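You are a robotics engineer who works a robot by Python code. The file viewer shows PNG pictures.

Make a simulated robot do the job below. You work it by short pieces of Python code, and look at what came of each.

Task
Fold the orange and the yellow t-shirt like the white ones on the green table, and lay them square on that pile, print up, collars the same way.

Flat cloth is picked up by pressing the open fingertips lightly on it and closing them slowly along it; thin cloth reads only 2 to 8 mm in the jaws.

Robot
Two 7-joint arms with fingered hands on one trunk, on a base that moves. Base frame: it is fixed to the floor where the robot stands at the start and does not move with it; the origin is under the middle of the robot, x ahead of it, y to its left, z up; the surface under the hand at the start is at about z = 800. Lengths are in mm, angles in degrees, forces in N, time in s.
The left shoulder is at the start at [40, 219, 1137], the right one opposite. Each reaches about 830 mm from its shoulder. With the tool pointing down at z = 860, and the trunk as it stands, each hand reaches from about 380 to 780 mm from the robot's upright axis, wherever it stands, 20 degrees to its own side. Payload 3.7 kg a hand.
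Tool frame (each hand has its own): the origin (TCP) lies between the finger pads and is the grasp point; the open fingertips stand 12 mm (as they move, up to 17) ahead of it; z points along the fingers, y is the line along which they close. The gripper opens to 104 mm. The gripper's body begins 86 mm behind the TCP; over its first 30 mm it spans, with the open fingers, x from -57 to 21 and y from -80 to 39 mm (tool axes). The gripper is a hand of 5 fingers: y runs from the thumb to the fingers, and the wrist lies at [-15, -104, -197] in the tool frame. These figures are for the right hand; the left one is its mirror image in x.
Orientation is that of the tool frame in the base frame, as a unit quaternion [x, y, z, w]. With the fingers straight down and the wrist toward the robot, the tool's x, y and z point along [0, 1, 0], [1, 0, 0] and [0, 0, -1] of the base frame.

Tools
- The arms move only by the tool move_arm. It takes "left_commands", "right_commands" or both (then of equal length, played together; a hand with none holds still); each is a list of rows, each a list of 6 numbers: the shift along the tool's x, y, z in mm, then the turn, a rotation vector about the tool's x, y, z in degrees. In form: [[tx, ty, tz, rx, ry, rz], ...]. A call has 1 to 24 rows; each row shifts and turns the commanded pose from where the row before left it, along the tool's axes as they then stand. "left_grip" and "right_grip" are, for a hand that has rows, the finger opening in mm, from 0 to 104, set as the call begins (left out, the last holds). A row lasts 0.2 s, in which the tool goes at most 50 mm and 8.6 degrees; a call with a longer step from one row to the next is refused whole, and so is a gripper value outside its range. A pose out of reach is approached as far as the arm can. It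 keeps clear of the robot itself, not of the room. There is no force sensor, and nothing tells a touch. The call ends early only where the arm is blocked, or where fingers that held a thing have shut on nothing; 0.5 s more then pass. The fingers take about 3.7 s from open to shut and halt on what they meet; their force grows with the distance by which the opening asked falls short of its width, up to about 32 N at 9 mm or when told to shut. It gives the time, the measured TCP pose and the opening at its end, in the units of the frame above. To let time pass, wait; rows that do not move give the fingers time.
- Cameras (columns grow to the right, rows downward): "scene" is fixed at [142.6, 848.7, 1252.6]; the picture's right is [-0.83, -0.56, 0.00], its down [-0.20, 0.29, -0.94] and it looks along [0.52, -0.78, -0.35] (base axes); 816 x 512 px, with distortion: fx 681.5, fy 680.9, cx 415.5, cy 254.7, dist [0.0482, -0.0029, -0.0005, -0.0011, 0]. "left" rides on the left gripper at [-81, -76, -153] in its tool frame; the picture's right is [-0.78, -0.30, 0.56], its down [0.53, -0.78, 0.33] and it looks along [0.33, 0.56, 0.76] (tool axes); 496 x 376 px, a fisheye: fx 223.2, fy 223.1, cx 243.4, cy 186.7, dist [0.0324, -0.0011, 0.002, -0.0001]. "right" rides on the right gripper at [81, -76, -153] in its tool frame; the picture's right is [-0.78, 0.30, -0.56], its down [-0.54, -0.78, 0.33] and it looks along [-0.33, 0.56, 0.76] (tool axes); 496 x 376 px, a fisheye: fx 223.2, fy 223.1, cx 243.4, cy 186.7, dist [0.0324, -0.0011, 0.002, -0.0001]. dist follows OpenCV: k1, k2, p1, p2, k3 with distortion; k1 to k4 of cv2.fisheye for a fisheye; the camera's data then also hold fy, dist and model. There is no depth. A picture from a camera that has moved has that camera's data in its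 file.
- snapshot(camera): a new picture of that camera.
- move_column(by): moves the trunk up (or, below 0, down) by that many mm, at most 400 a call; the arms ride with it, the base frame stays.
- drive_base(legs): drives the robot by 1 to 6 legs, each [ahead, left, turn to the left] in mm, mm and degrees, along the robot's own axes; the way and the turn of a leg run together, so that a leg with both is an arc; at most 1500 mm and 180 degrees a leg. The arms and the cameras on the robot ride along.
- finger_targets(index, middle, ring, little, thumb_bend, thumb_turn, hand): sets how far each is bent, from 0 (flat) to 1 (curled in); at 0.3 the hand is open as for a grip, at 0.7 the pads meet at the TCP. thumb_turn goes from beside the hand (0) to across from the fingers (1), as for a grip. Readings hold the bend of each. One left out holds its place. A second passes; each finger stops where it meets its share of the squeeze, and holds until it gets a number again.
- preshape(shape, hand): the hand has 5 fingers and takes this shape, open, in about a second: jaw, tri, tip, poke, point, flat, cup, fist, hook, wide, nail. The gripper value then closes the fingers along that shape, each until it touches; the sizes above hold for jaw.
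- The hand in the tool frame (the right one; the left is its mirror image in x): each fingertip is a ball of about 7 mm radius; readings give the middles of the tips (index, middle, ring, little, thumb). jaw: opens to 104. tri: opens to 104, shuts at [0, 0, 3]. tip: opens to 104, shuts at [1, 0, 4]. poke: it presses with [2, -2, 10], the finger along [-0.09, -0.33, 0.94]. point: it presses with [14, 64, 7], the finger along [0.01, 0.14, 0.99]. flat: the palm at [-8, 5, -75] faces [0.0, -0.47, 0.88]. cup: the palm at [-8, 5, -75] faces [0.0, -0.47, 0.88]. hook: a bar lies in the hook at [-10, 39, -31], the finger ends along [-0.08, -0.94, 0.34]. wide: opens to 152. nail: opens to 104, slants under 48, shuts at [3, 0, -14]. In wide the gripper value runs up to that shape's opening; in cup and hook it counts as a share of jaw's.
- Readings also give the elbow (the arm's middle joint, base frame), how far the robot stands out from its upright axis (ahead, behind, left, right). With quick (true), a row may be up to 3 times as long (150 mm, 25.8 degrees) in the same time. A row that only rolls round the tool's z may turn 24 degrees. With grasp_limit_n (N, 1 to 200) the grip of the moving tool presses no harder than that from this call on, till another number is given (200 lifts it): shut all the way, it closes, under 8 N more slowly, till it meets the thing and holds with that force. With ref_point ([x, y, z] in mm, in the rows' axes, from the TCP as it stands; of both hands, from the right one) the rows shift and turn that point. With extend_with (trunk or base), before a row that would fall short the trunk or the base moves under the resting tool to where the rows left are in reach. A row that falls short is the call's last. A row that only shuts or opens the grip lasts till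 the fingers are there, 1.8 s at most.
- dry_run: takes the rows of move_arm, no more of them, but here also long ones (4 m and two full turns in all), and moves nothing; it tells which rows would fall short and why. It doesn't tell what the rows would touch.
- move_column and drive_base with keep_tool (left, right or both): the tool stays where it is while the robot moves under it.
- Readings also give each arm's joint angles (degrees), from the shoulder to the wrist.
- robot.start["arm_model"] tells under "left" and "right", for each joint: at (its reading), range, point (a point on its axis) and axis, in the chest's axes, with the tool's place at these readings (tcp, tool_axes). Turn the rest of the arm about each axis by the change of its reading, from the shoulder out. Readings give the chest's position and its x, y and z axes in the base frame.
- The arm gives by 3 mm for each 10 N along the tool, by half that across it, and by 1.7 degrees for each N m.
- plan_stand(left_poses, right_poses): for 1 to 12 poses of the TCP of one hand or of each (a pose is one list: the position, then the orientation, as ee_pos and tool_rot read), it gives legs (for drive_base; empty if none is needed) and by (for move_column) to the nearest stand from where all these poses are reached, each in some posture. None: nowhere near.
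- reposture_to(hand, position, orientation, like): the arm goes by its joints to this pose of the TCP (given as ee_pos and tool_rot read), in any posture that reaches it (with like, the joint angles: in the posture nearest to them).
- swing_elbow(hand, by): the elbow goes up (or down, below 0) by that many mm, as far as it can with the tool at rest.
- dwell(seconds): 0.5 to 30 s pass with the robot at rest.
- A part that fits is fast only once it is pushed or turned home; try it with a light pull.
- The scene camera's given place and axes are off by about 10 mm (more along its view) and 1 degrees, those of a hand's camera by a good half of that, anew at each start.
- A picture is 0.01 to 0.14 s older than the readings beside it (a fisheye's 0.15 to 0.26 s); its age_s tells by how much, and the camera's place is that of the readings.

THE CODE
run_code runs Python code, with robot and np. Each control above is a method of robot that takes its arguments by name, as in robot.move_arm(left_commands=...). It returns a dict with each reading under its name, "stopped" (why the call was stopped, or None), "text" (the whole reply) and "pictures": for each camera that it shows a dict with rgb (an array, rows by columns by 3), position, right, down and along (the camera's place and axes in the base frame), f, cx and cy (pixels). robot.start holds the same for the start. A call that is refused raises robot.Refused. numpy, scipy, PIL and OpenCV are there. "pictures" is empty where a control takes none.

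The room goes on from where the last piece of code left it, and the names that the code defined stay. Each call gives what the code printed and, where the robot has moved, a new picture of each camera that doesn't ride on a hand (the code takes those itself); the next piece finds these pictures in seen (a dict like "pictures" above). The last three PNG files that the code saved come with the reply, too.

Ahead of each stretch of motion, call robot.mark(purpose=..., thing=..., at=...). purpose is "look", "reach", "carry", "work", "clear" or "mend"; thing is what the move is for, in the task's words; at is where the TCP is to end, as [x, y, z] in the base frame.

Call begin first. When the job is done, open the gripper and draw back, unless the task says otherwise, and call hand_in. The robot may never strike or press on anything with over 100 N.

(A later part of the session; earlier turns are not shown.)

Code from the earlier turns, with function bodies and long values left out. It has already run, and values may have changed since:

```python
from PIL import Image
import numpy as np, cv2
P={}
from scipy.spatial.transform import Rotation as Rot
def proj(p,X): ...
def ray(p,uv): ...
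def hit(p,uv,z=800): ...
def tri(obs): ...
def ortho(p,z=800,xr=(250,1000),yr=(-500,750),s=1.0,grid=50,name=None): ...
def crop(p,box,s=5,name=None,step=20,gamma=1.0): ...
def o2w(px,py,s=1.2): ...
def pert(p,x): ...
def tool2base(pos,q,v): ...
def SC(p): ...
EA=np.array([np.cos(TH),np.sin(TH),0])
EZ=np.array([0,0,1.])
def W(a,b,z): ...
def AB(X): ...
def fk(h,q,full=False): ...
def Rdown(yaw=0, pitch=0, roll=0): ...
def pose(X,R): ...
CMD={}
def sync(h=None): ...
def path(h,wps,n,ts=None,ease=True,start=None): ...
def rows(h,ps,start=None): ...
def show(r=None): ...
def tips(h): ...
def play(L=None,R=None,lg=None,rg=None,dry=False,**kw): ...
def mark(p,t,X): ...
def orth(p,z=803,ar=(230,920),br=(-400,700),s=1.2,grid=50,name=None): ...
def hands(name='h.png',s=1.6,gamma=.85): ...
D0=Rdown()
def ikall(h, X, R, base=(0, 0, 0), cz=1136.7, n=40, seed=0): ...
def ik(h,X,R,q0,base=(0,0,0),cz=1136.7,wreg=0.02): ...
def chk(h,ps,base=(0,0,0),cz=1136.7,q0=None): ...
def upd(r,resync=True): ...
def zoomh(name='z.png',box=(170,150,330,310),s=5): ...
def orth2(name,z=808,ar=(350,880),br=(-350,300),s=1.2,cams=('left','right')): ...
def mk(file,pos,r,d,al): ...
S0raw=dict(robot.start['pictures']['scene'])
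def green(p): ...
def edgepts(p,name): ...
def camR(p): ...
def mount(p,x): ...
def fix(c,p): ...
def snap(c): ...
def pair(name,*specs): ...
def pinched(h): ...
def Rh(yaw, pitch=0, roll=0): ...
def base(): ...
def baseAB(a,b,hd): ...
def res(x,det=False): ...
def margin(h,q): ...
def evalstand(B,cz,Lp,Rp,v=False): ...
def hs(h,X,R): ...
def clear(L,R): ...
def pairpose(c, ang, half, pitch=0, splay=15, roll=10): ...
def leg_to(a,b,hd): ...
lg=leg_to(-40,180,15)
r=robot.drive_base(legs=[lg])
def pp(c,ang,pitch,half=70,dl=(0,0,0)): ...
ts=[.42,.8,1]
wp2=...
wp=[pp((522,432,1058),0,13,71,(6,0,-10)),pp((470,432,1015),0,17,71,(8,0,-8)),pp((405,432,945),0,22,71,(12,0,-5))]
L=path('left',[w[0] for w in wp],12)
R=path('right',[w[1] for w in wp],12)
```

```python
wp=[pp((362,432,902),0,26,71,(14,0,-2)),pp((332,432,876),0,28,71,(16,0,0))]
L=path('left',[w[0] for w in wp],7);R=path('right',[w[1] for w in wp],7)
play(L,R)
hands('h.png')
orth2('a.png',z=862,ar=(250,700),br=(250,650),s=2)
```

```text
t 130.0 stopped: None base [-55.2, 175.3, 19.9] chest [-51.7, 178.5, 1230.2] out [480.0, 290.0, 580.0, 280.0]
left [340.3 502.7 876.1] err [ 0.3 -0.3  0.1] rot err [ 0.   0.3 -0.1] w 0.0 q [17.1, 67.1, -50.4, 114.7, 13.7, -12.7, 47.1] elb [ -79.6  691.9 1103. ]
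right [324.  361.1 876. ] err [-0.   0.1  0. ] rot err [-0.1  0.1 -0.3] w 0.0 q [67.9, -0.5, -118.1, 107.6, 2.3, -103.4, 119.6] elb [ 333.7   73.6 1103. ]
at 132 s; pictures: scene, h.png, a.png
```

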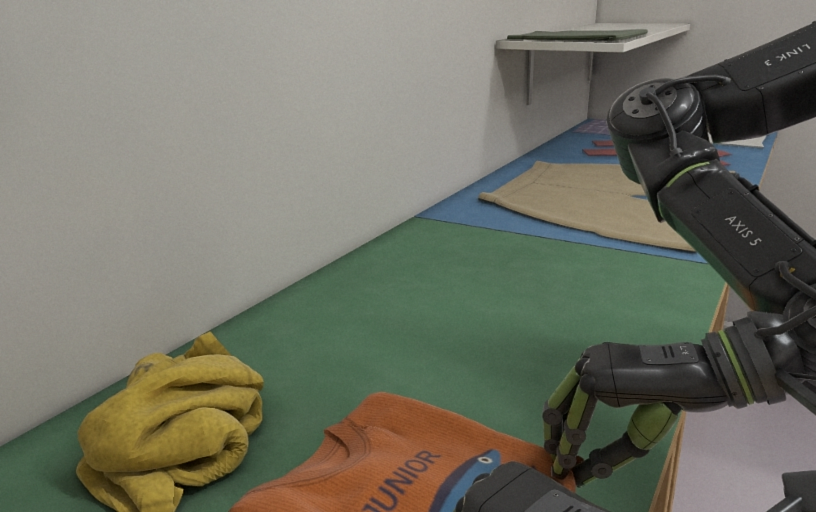

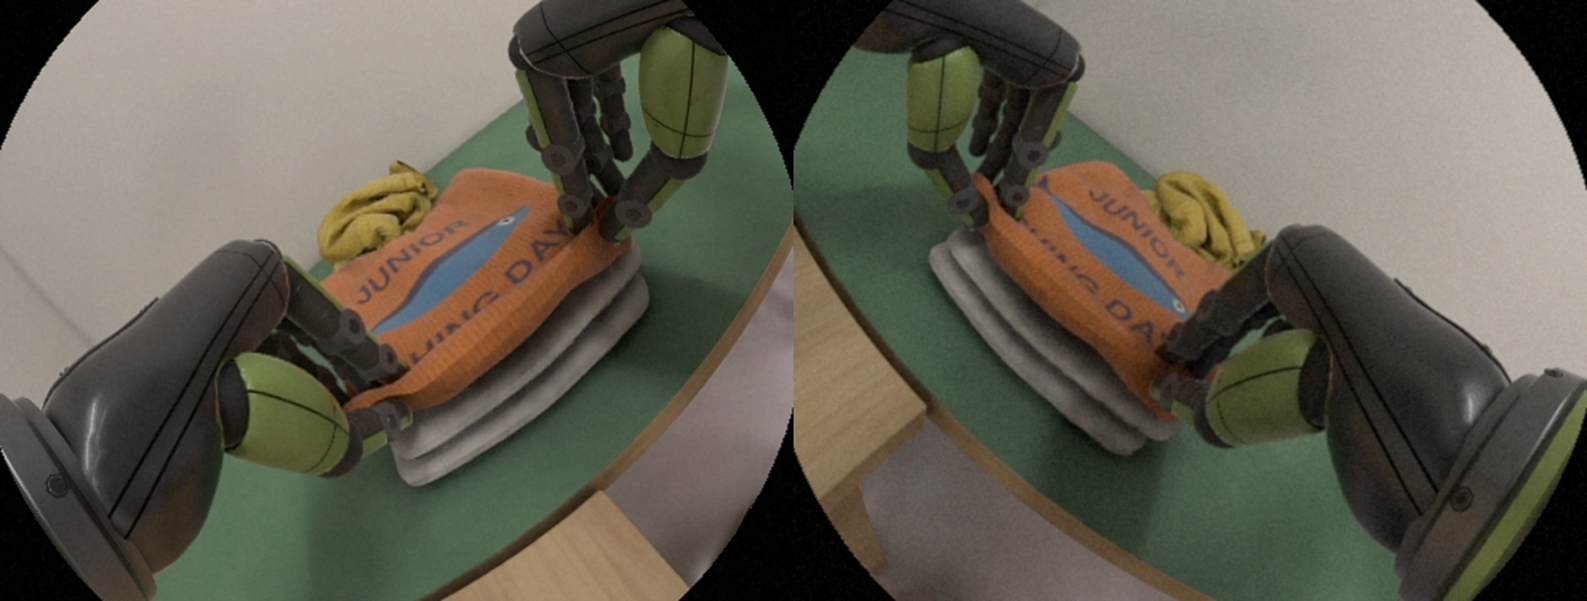

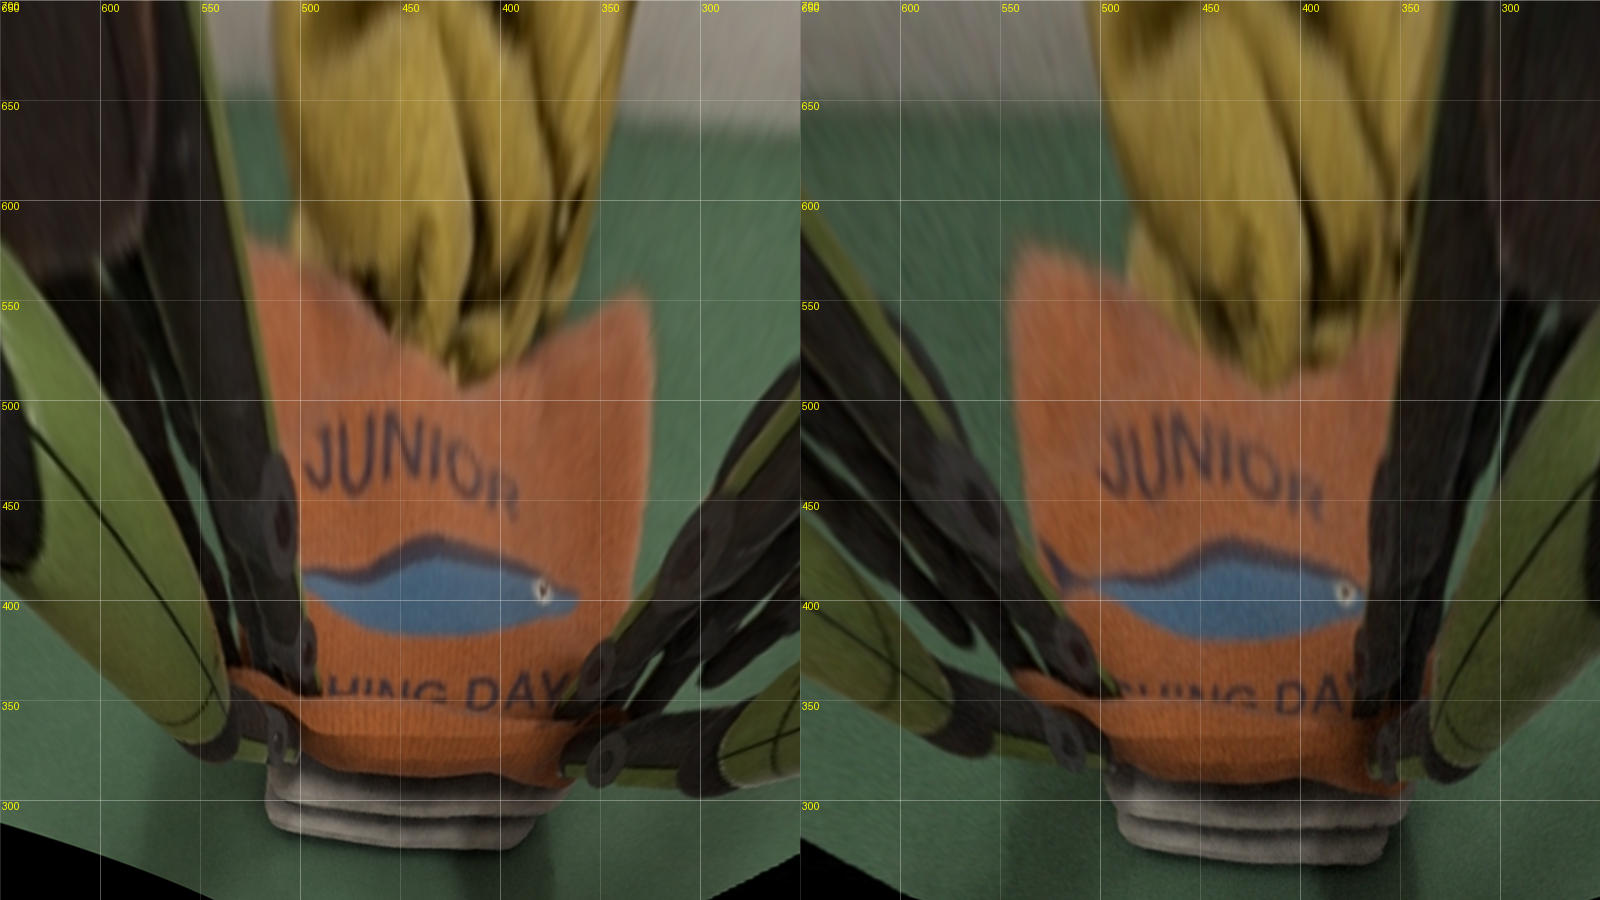

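```python
snap('scene')
S0=fix('scene',S0raw)
pair('a.png',('scene',(200,370,620,512),4,20))
crop(S0,(200,370,620,512),4,'b.png')
print('corner',tri([(P['scene'],(379,392)),(P['left'],(463/1.6,169/1.6))]),AB(tri([(P['scene'],(379,392)),(P['left'],(463/1.6,169/1.6))])[0]))
print('eye',AB(tri([(P['scene'],(485,460)),(P['left'],(507/1.6,221/1.6)),(P['right'],((1180-794)/1.6,305/1.6))])[0]))
for z in (845,855,865): print(z,'collar tip',AB(hit(P['scene'],(327,430),z)),'white tip',AB(hit(S0,(325,439),838)),'white corner',AB(hit(S0,(371,418),843)))
```

```text
corner (array([496.6, 380.5, 870.7]), [2.2, 2.2]) [528.5 334.8 870.7]
eye [394.4 379.1 868.1]
845 collar tip [561.5 378.7 845. ] white tip [560.8 383.7 838. ] white corner [535.6 339.2 843. ]
855 collar tip [552.8 389.8 855. ] white tip [560.8 383.7 838. ] white corner [535.6 339.2 843. ]
865 collar tip [544.  400.9 865. ] white tip [560.8 383.7 838. ] white corner [535.6 339.2 843. ]
at 135 s; pictures: a.png, b.png
```

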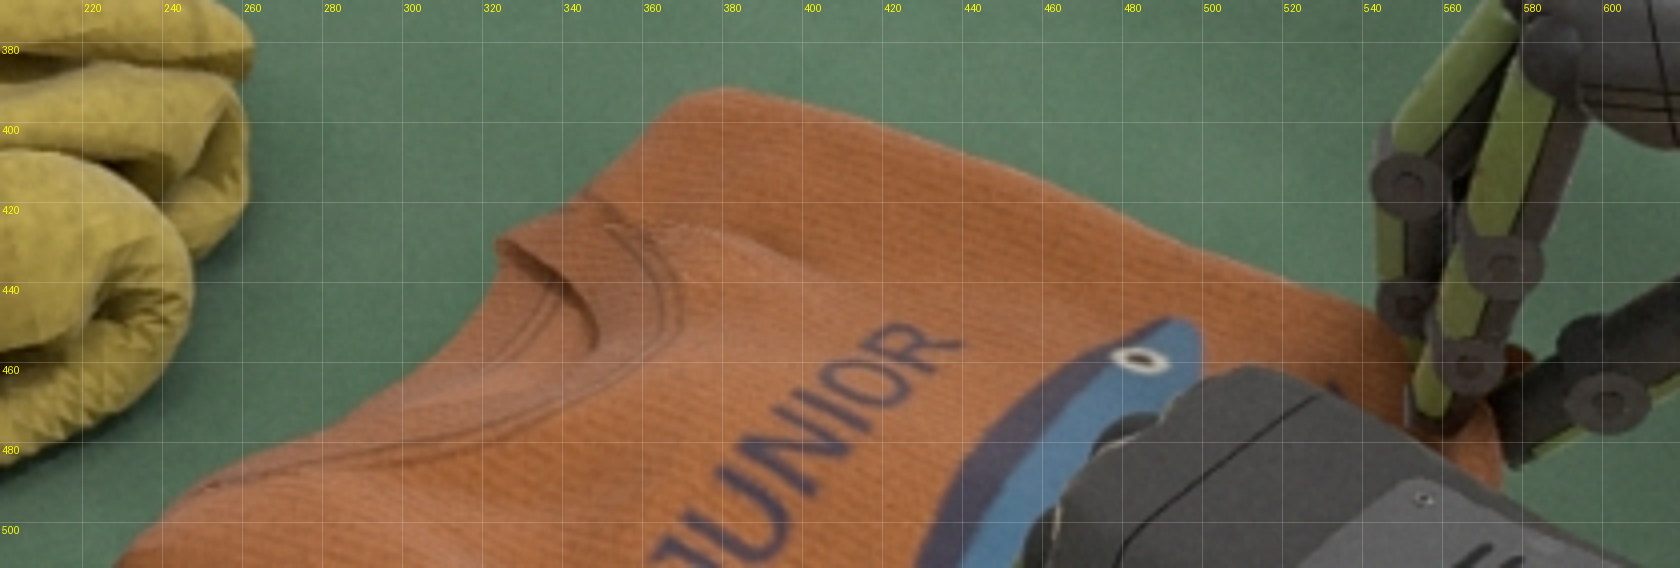

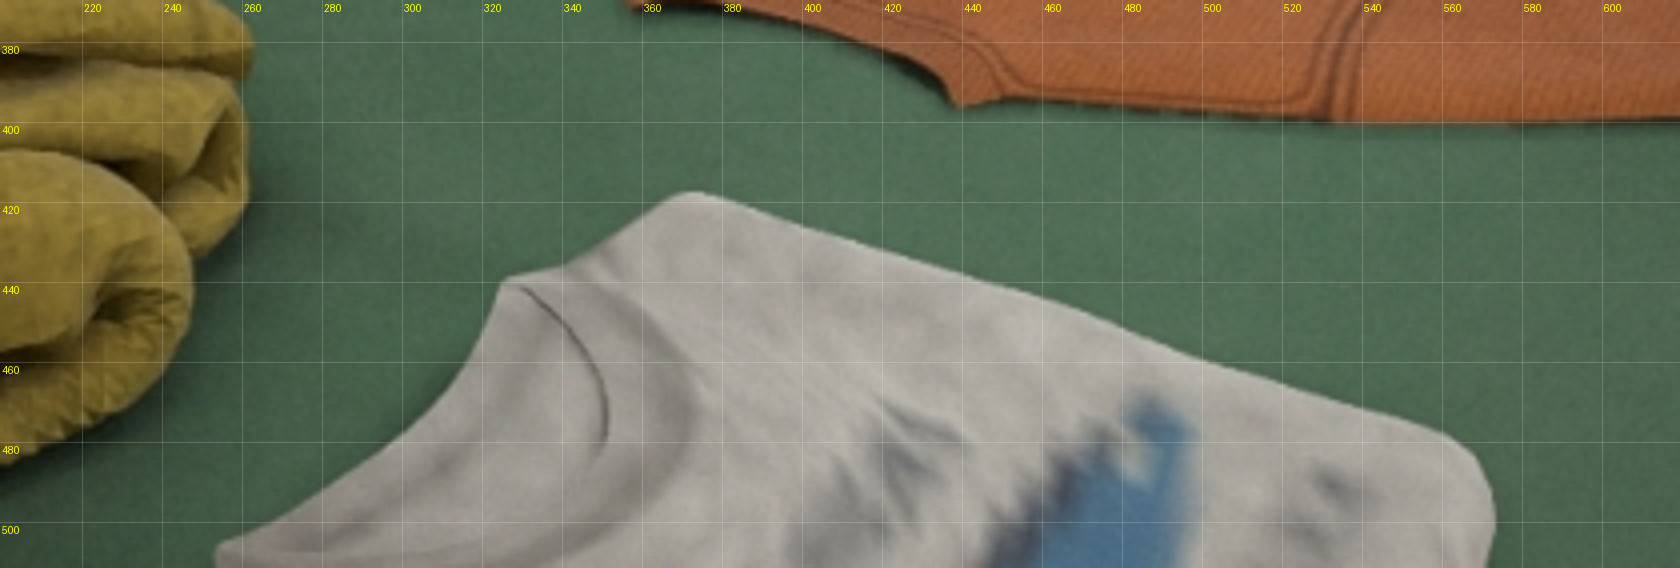

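```python
mark('clear','orange t-shirt on the pile',W(440,505,1020))
wl=pp((318,432,893),0,27,73,(16,0,0));wm=pp((325,432,945),0,18,80,(16,0,0))
L=[CMD['left']]*4+path('left',[wl[0],wm[0],(W(450,530,1030),Rh(-10,5,-5))],12,ts=[.22,.5,1])
R=[CMD['right']]*4+path('right',[wl[1],wm[1],(W(450,280,1030),Rh(15,5,5))],12,ts=[.22,.5,1])
print(clear(L,R));play(L,R,dry=True)
play(L,R,lg=44,rg=44)
hands('h.png')
orth2('a.png',z=862,ar=(250,880),br=(230,630),s=2)
```

```text
[27, 27, 27, 27, 27, 29, 31, 34, 39, 45, 48, 55, 66, 81, 94, 101]
left_commands 16 max step 33.1 3.1
right_commands 16 max step 40.4 3.1
every row is in reach
left fingertips at the last pose, as now bent (base frame): [[402.0, 559.0, 1028.0], [404.0, 577.0, 1025.0], [402.0, 596.0, 1028.0], [406.0, 611.0, 1039.0], [384.0, 570.0, 1026.0]]
right fingertips at the last pose, as now bent (base frame): [[427.0, 328.0, 1026.0], [432.0, 311.0, 1024.0], [433.0, 293.0, 1026.0], [439.0, 279.0, 1038.0], [414.0, 317.0, 1026.0]]
t 140.9 stopped: None base [-55.2, 175.3, 19.9] chest [-49.8, 177.5, 1229.5] out [630.0, 290.0, 540.0, 410.0]
left [ 450.2  529.5 1030.4] err [ 0.2 -0.5  0.4] rot err [-0.1 -0.  -0. ] w 44.1 q [70.1, 54.2, -64.9, 98.9, 71.4, -58.5, 19.7] elb [  64.5  689.1 1170. ]
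right [ 450.2  278.8 1029.8] err [ 0.2 -1.2 -0.2] rot err [ 0.  -0.   0.2] w 44.5 q [85.2, 28.6, -87.1, 114.0, 44.6, -84.7, 88.3] elb [ 370.6  -76.3 1207.1]
at 141 s; pictures: scene, h.png, a.png
```

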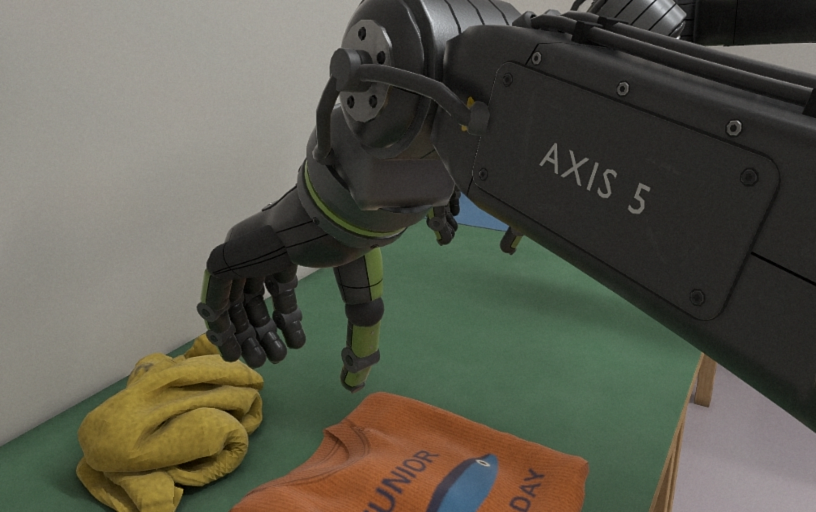

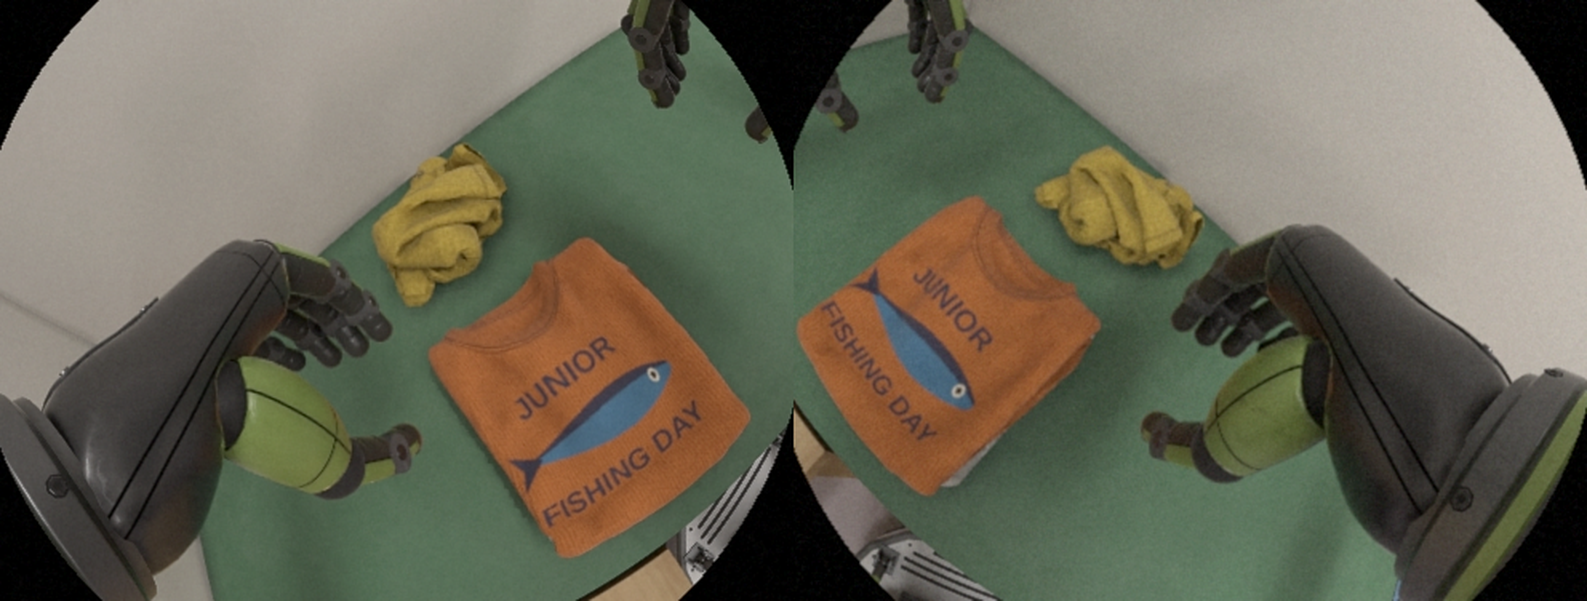

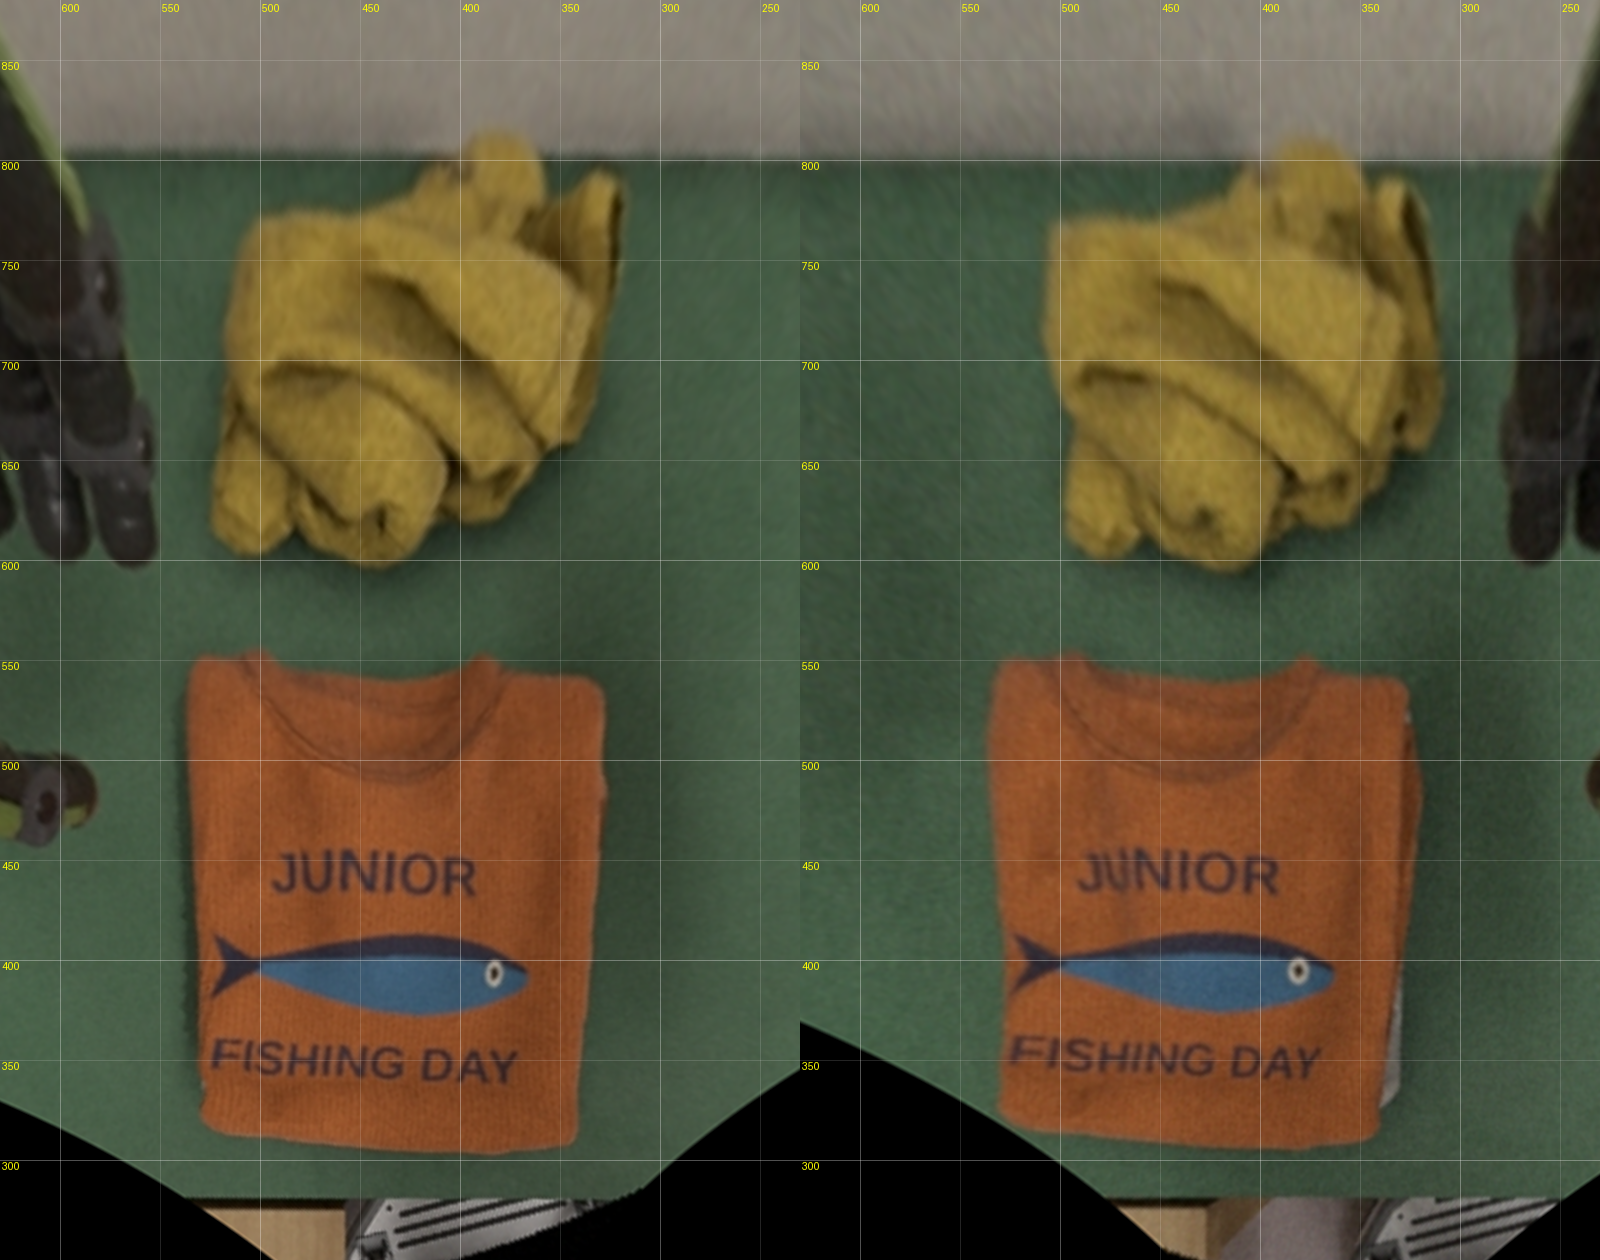

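```python
mark('reach','yellow t-shirt',W(700,360,920))
lg=leg_to(80,175,3);print(lg)
r=robot.drive_base(legs=[lg]);upd(r);print(AB(np.array(list(base()[:2])+[0])))
hands('h.png');snap('scene')
def look(c,X,half=150,s=None,name=None,out=800,up=None,gamma=.8):
    # undistorted close view toward point X, table 'a' axis up where looking down
    p=P[c] if isinstance(c,str) else c
    z=X-p['position'];d=np.linalg.norm(z);z/=d
    u=up if up is not None else (EZ if abs(z[2])<.75 else EA)
    x=np.cross(z,u);x/=np.linalg.norm(x);y=np.cross(z,x)
    g=np.linspace(-half,half,out);U,V=np.meshgrid(g,g)
    uv,ok=proj(p,X+U[...,None]*x+V[...,None]*y);uv[~ok]=-10
    im=cv2.remap(np.ascontiguousarray(p['rgb']),uv[...,0].astype('f4'),uv[...,1].astype('f4'),cv2.INTER_LANCZOS4)
    im=(255*(im/255.)**gamma).astype('u1')
    I=Image.fromarray(im)
    I.meta=(p,X,x,y,half,out)
    if name:I.save(name)
    return I
def lookpx(I,px,py):
    p,X,x,y,half,out=I.meta
    return (p,proj(p,X+(px/(out-1)*2-1)*half*x+(py/(out-1)*2-1)*half*y)[0])
def side(name,*ims):
    I=Image.new('RGB',(sum(i.width for i in ims),max(i.height for i in ims)));x=0
    for i in ims:I.paste(i,(x,0));x+=i.width
    I.save(name)
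XY=W(710,410,860)
A=look('left',XY);B=look('right',XY);side('a.png',A,B)
```

```text
[117.47001605052593, -22.971359353541317, -11.799999999999999]
t 142.8 stopped: None base [62.2, 177.5, 8.5] chest [69.0, 182.9, 1229.5] out [630.0, 290.0, 540.0, 410.0]
left [ 629.5  418.1 1029.8] err [0. 0. 0.] rot err [0. 0. 0.] w 44.1 q [70.0, 54.3, -65.0, 99.0, 71.2, -58.4, 19.8] elb [ 284.1  653.3 1170. ]
right [ 578.5  172.7 1029.3] err [0. 0. 0.] rot err [0. 0. 0.] w 44.5 q [85.2, 28.5, -87.2, 113.9, 44.5, -84.7, 88.3] elb [ 427.7 -158.5 1207.1]
[ 77.7 171.3   0. ]
at 143 s; pictures: scene, h.png, a.png
```

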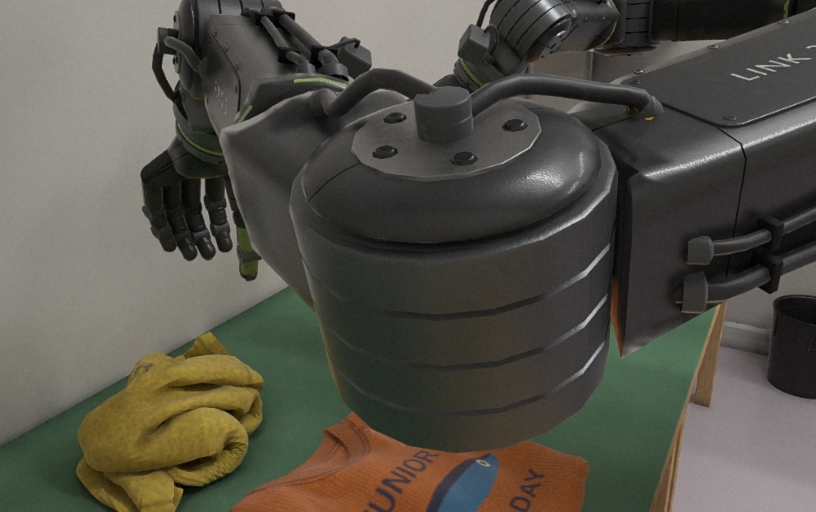

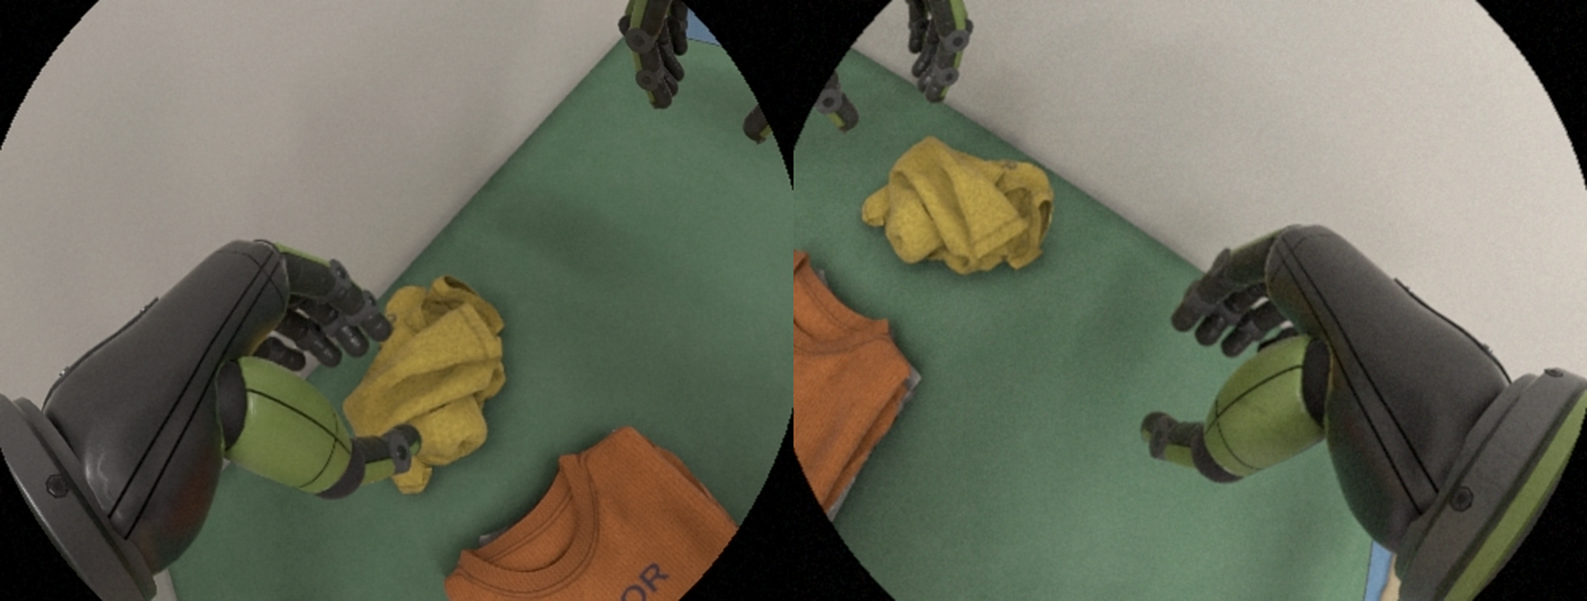

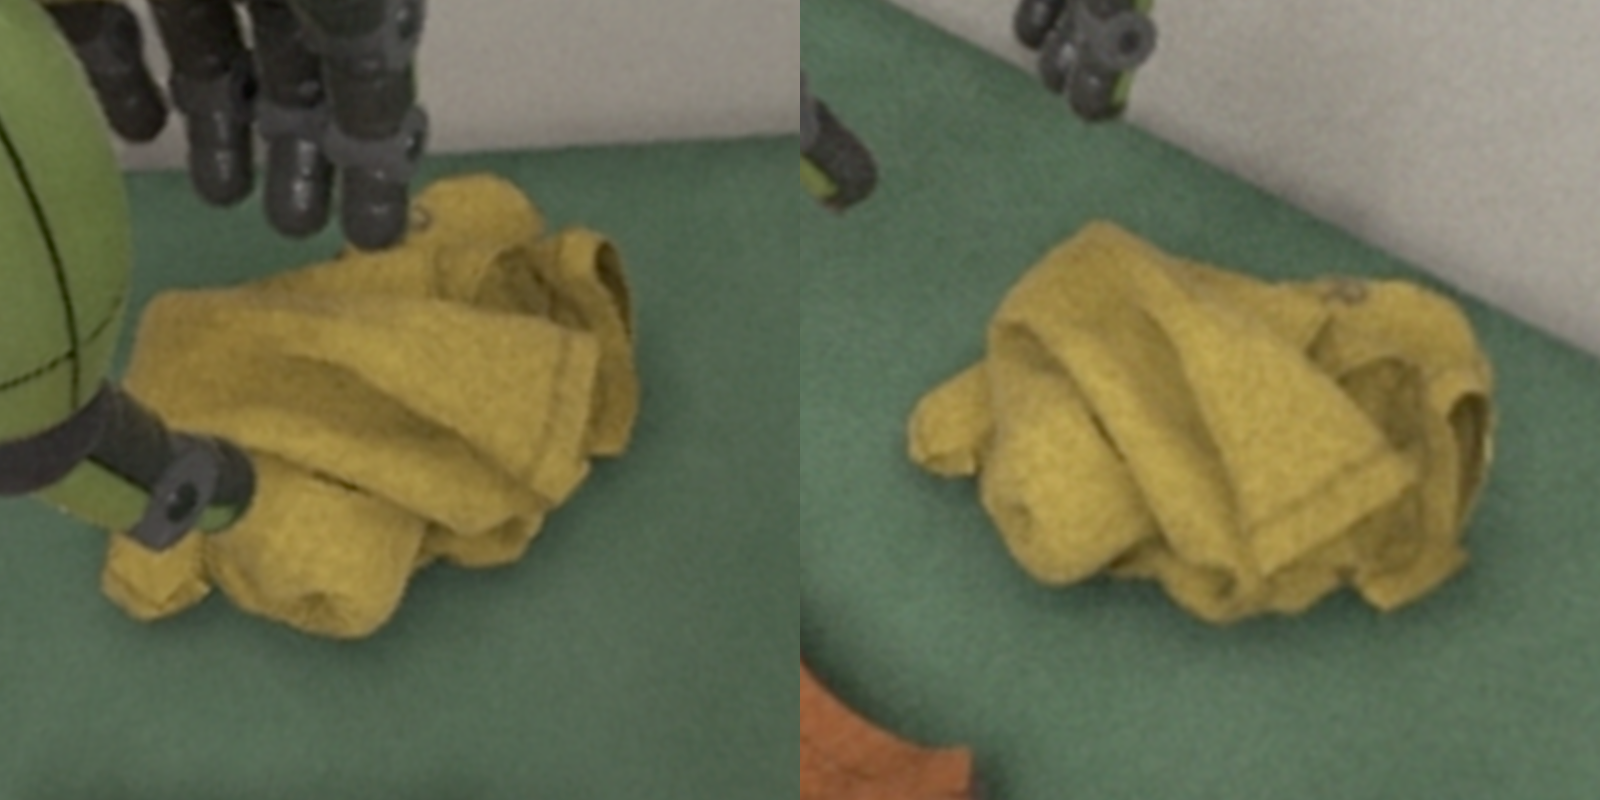

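```python
def T3(*o):
    X,e=tri(list(o));return AB(X).tolist(),e
print('corner',T3(lookpx(A,600,338),lookpx(B,620,468)))
print('stitch at edge',T3(lookpx(A,562,330),lookpx(B,590,443)))
print('hem near end',T3(lookpx(A,552,503),lookpx(B,462,577)))
print('flap root far',T3(lookpx(A,165,293),lookpx(B,295,222)))
print('sleeve top',T3(lookpx(A,600,238),lookpx(B,668,395)))
print('sleeve low',T3(lookpx(A,625,455),lookpx(B,585,610)))
print('print',T3(lookpx(A,420,215),lookpx(B,550,292)))
print('ridge',T3(lookpx(A,300,355),lookpx(B,345,305)))
XY2=W(715,365,880)
A2=look('left',XY2,80,out=700);B2=look('right',XY2,80,out=700);side('a.png',A2,B2)
C2=look('scene',XY2,110,out=800);C2.save('b.png')
```

```text
corner ([740.0, 331.4, 851.1], [1.0, 1.0])
stitch at edge ([743.4, 346.2, 851.9], [0.4, 0.4])
hem near end ([677.4, 354.3, 832.7], [0.2, 0.2])
flap root far ([755.2, 502.7, 870.2], [2.0, 2.0])
sleeve top ([770.8, 330.5, 869.2], [2.4, 2.4])
sleeve low ([710.8, 319.9, 803.4], [0.1, 0.1])
print ([799.4, 401.6, 857.2], [1.3, 1.3])
ridge ([718.7, 444.4, 881.2], [0.4, 0.4])
at 143 s; pictures: a.png, b.png
```

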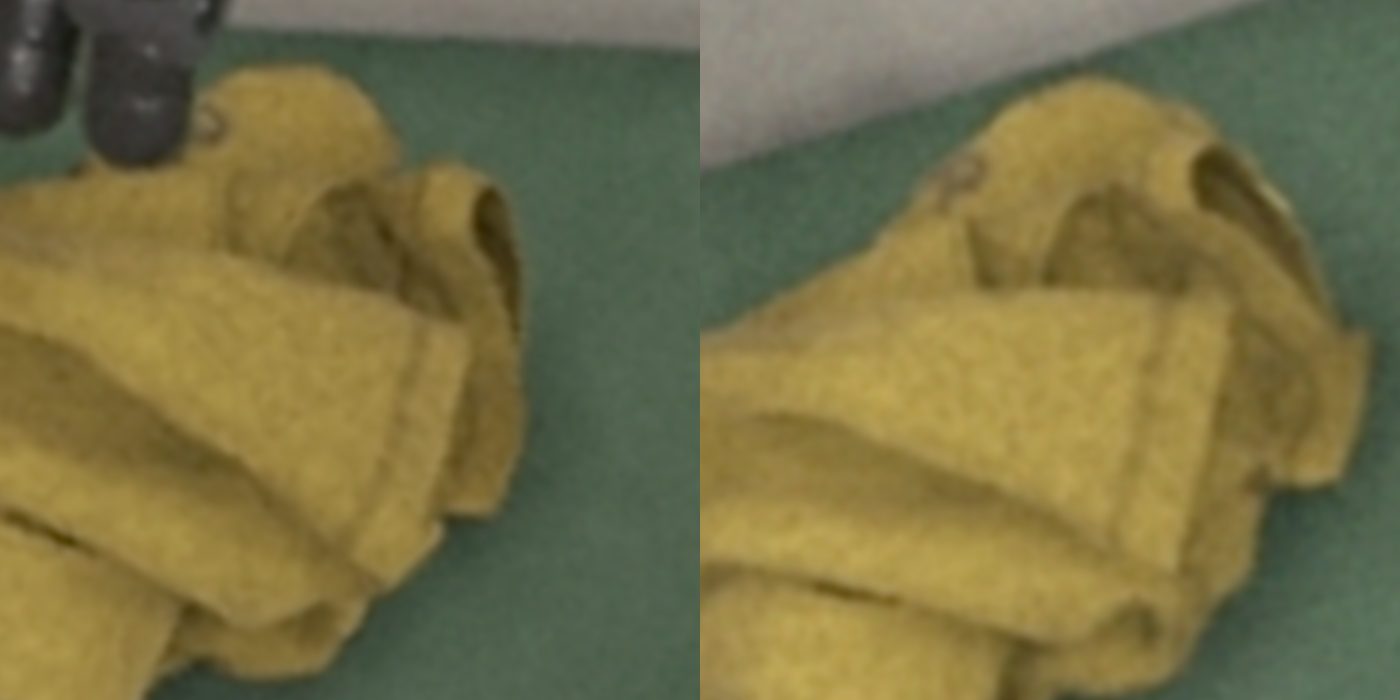

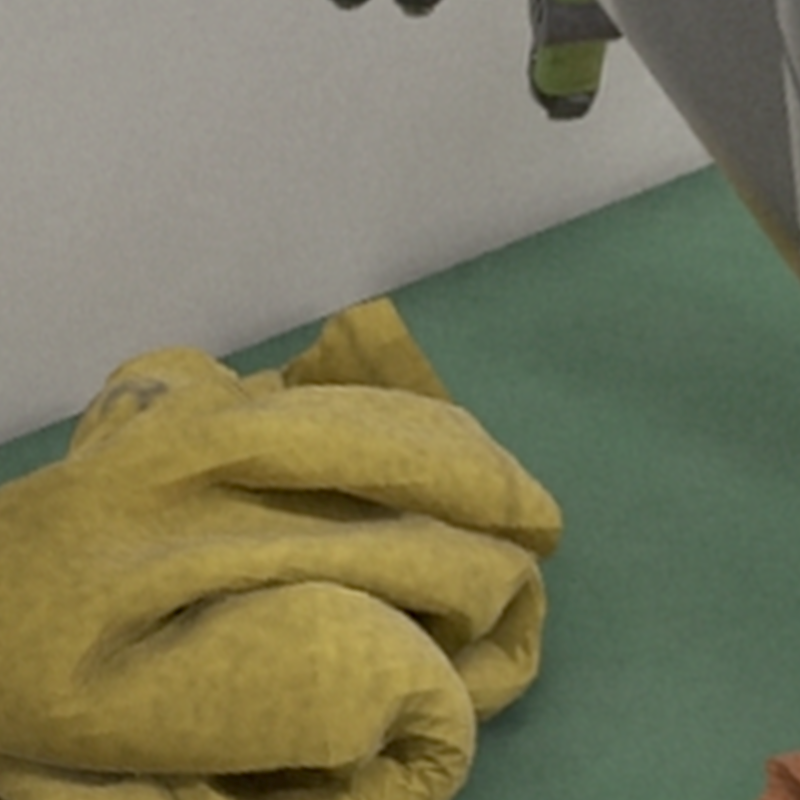

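```python
print(proj(P['scene'],np.array([W(743,346,852),W(677,354,833),W(771,330,869),W(755,503,870)]))[0].round(0))
L=path('left',[(W(720,375,955),D0),(W(742,360,895),D0)],10)
R=path('right',[(W(640,90,985),Rh(35,15,0))],10)
print(clear(L,R));play(L,R,dry=True)
play(L,R,lg=38,rg=60)
hands('h.png')
A2=look('left',W(740,360,860),80,out=700);B2=look('right',W(740,360,860),100,out=700);side('a.png',A2,B2)
```

```text
[[213. 365.]
 [255. 398.]
 [204. 340.]
 [ 79. 422.]]
[104, 109, 119, 131, 141, 130, 126, 126, 126, 127]
left_commands 10 max step 23.2 4.0
right_commands 10 max step 13.2 3.9
every row is in reach
left fingertips at the last pose, as now bent (base frame): [[735.0, 421.0, 891.0], [734.0, 438.0, 891.0], [733.0, 454.0, 895.0], [734.0, 470.0, 907.0], [676.0, 422.0, 892.0]]
right fingertips at the last pose, as now bent (base frame): [[648.0, 170.0, 989.0], [659.0, 157.0, 989.0], [668.0, 144.0, 993.0], [677.0, 131.0, 1005.0], [608.0, 129.0, 975.0]]
t 146.0 stopped: None base [62.1, 177.6, 8.5] chest [68.7, 181.7, 1230.0] out [730.0, 290.0, 400.0, 510.0]
left [741.2 360.5 895.6] err [-0.8  0.5  0.6] rot err [ 0.2  0.  -0.3] w 39.4 q [67.7, 23.4, -74.1, 62.3, 45.3, -56.2, 41.0] elb [ 378.7  520.2 1122. ]
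right [639.6  90.7 984.6] err [-0.4  0.7 -0.4] rot err [ 0.1 -0.  -0.2] w 58.1 q [81.5, 49.0, -94.1, 106.8, 45.7, -38.2, 47.0] elb [ 365.9 -254.5 1195.9]
at 146 s; pictures: scene, h.png, a.png
```

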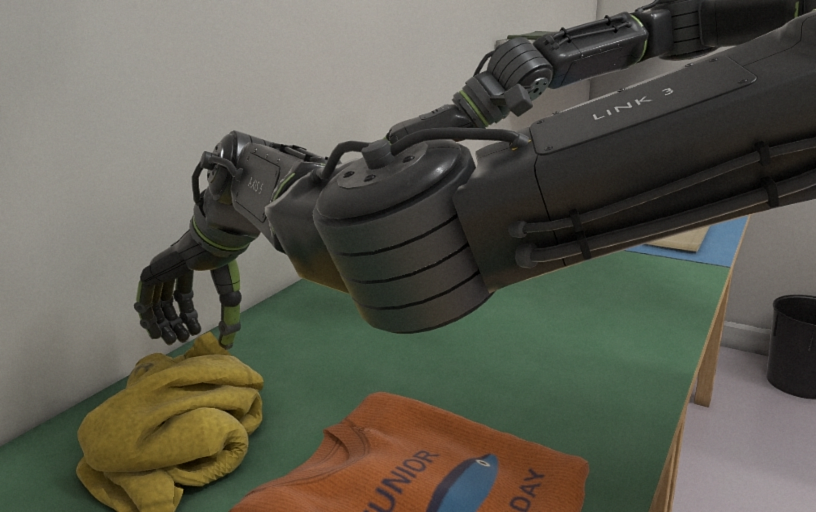

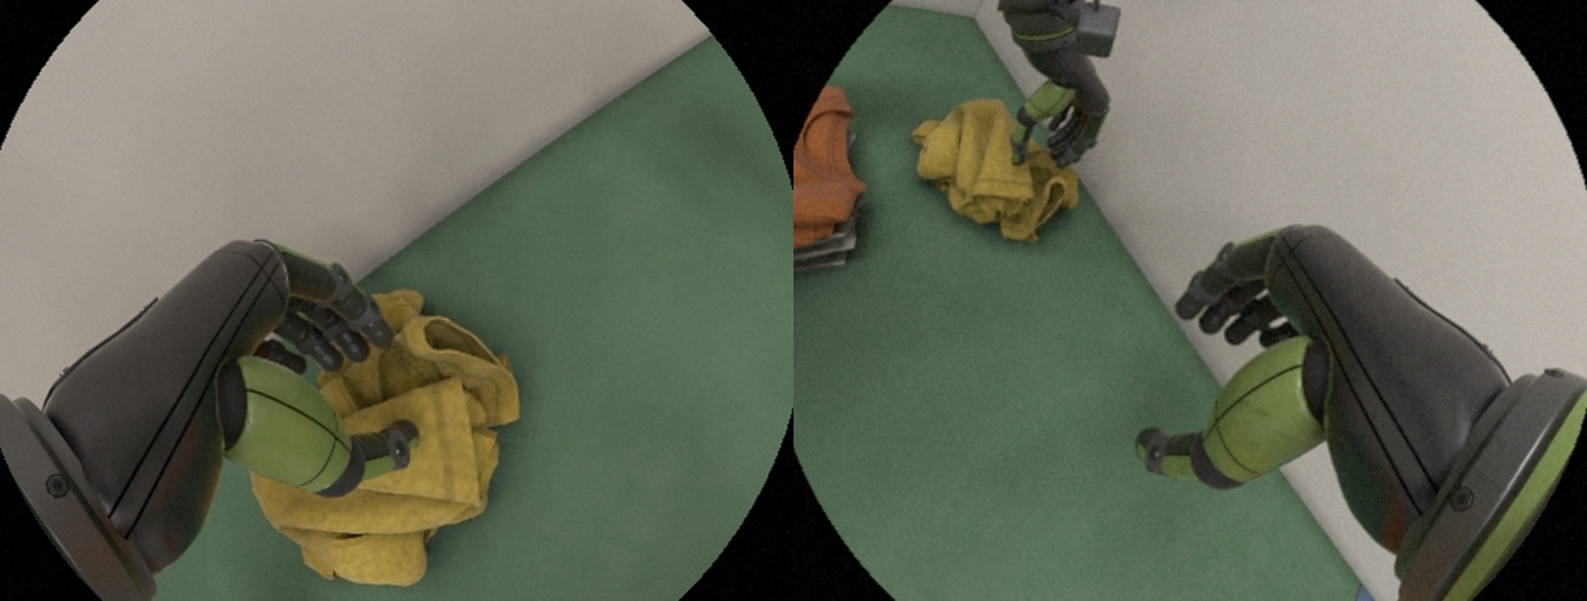

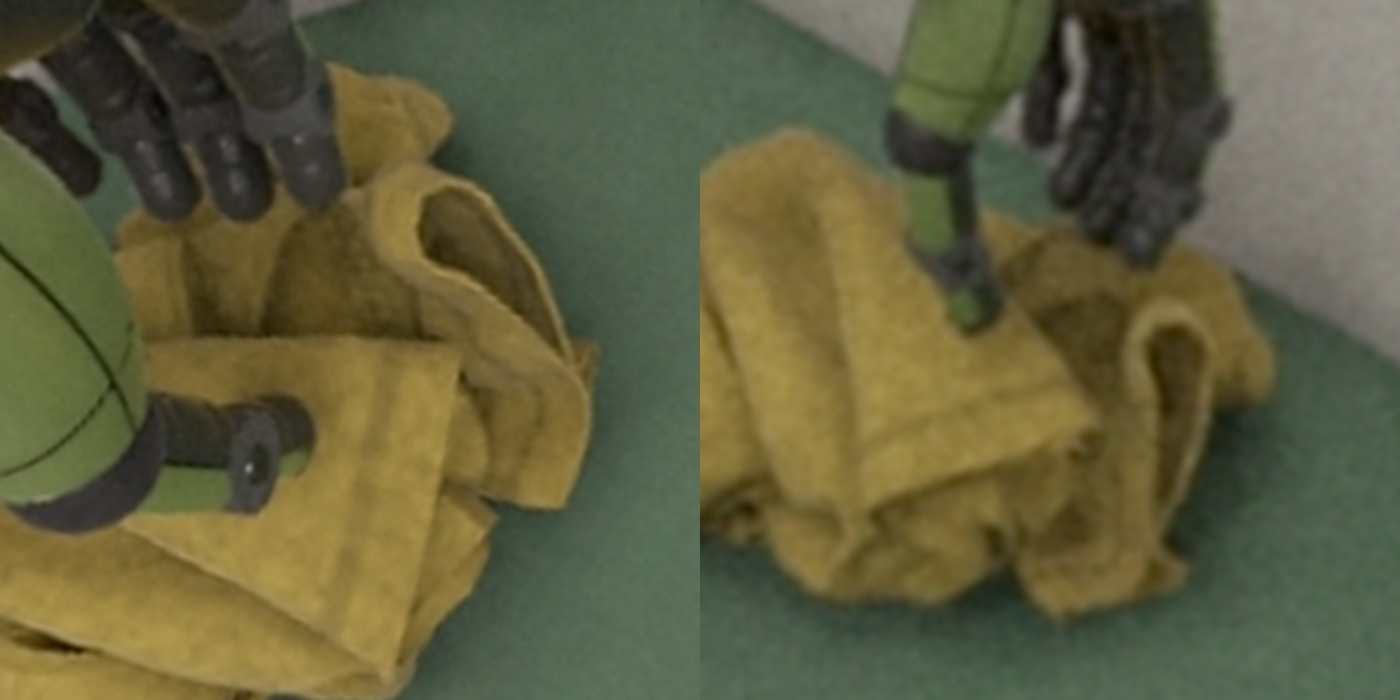

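```python
print('corner',T3(lookpx(A2,462,347),lookpx(B2,398,422)))
print('stitch',T3(lookpx(A2,385,342),lookpx(B2,362,382)))
print('near end',T3(lookpx(A2,392,680),lookpx(B2,165,508)))
print('sleeve',T3(lookpx(A2,425,180),lookpx(B2,470,305)))
Xc=np.array(T3(lookpx(A2,385,342),lookpx(B2,362,382))[0])
L=path('left',[(W(Xc[0]-5,Xc[1]+10,Xc[2]-4),D0)],6)
play(L)
hands('h.png')
A2=look('left',W(740,360,850),80,out=700);B2=look('right',W(740,360,850),100,out=700);side('a.png',A2,B2)
```

```text
corner ([740.8, 338.2, 846.3], [1.1, 1.1])
stitch ([743.9, 356.8, 848.4], [1.3, 1.3])
near end ([669.6, 355.8, 843.7], [1.7, 1.7])
sleeve ([767.3, 336.2, 876.1], [2.6, 2.6])
t 147.6 stopped: None base [62.1, 177.6, 8.5] chest [68.6, 181.5, 1230.0] out [730.0, 290.0, 390.0, 510.0]
left [738.3 367.  845.3] err [-0.6  0.2  0.9] rot err [ 0.2  0.  -0.3] w 39.4 q [63.3, 21.9, -74.4, 57.1, 43.0, -50.0, 40.2] elb [ 373.   512.  1100.2]
right [639.4  90.6 984.6] err [-0.6  0.6 -0.4] rot err [ 0.1 -0.  -0.2] w 58.1 q [81.5, 49.0, -94.2, 106.8, 45.7, -38.2, 46.9] elb [ 365.9 -254.5 1195.9]
at 148 s; pictures: scene, h.png, a.png
```

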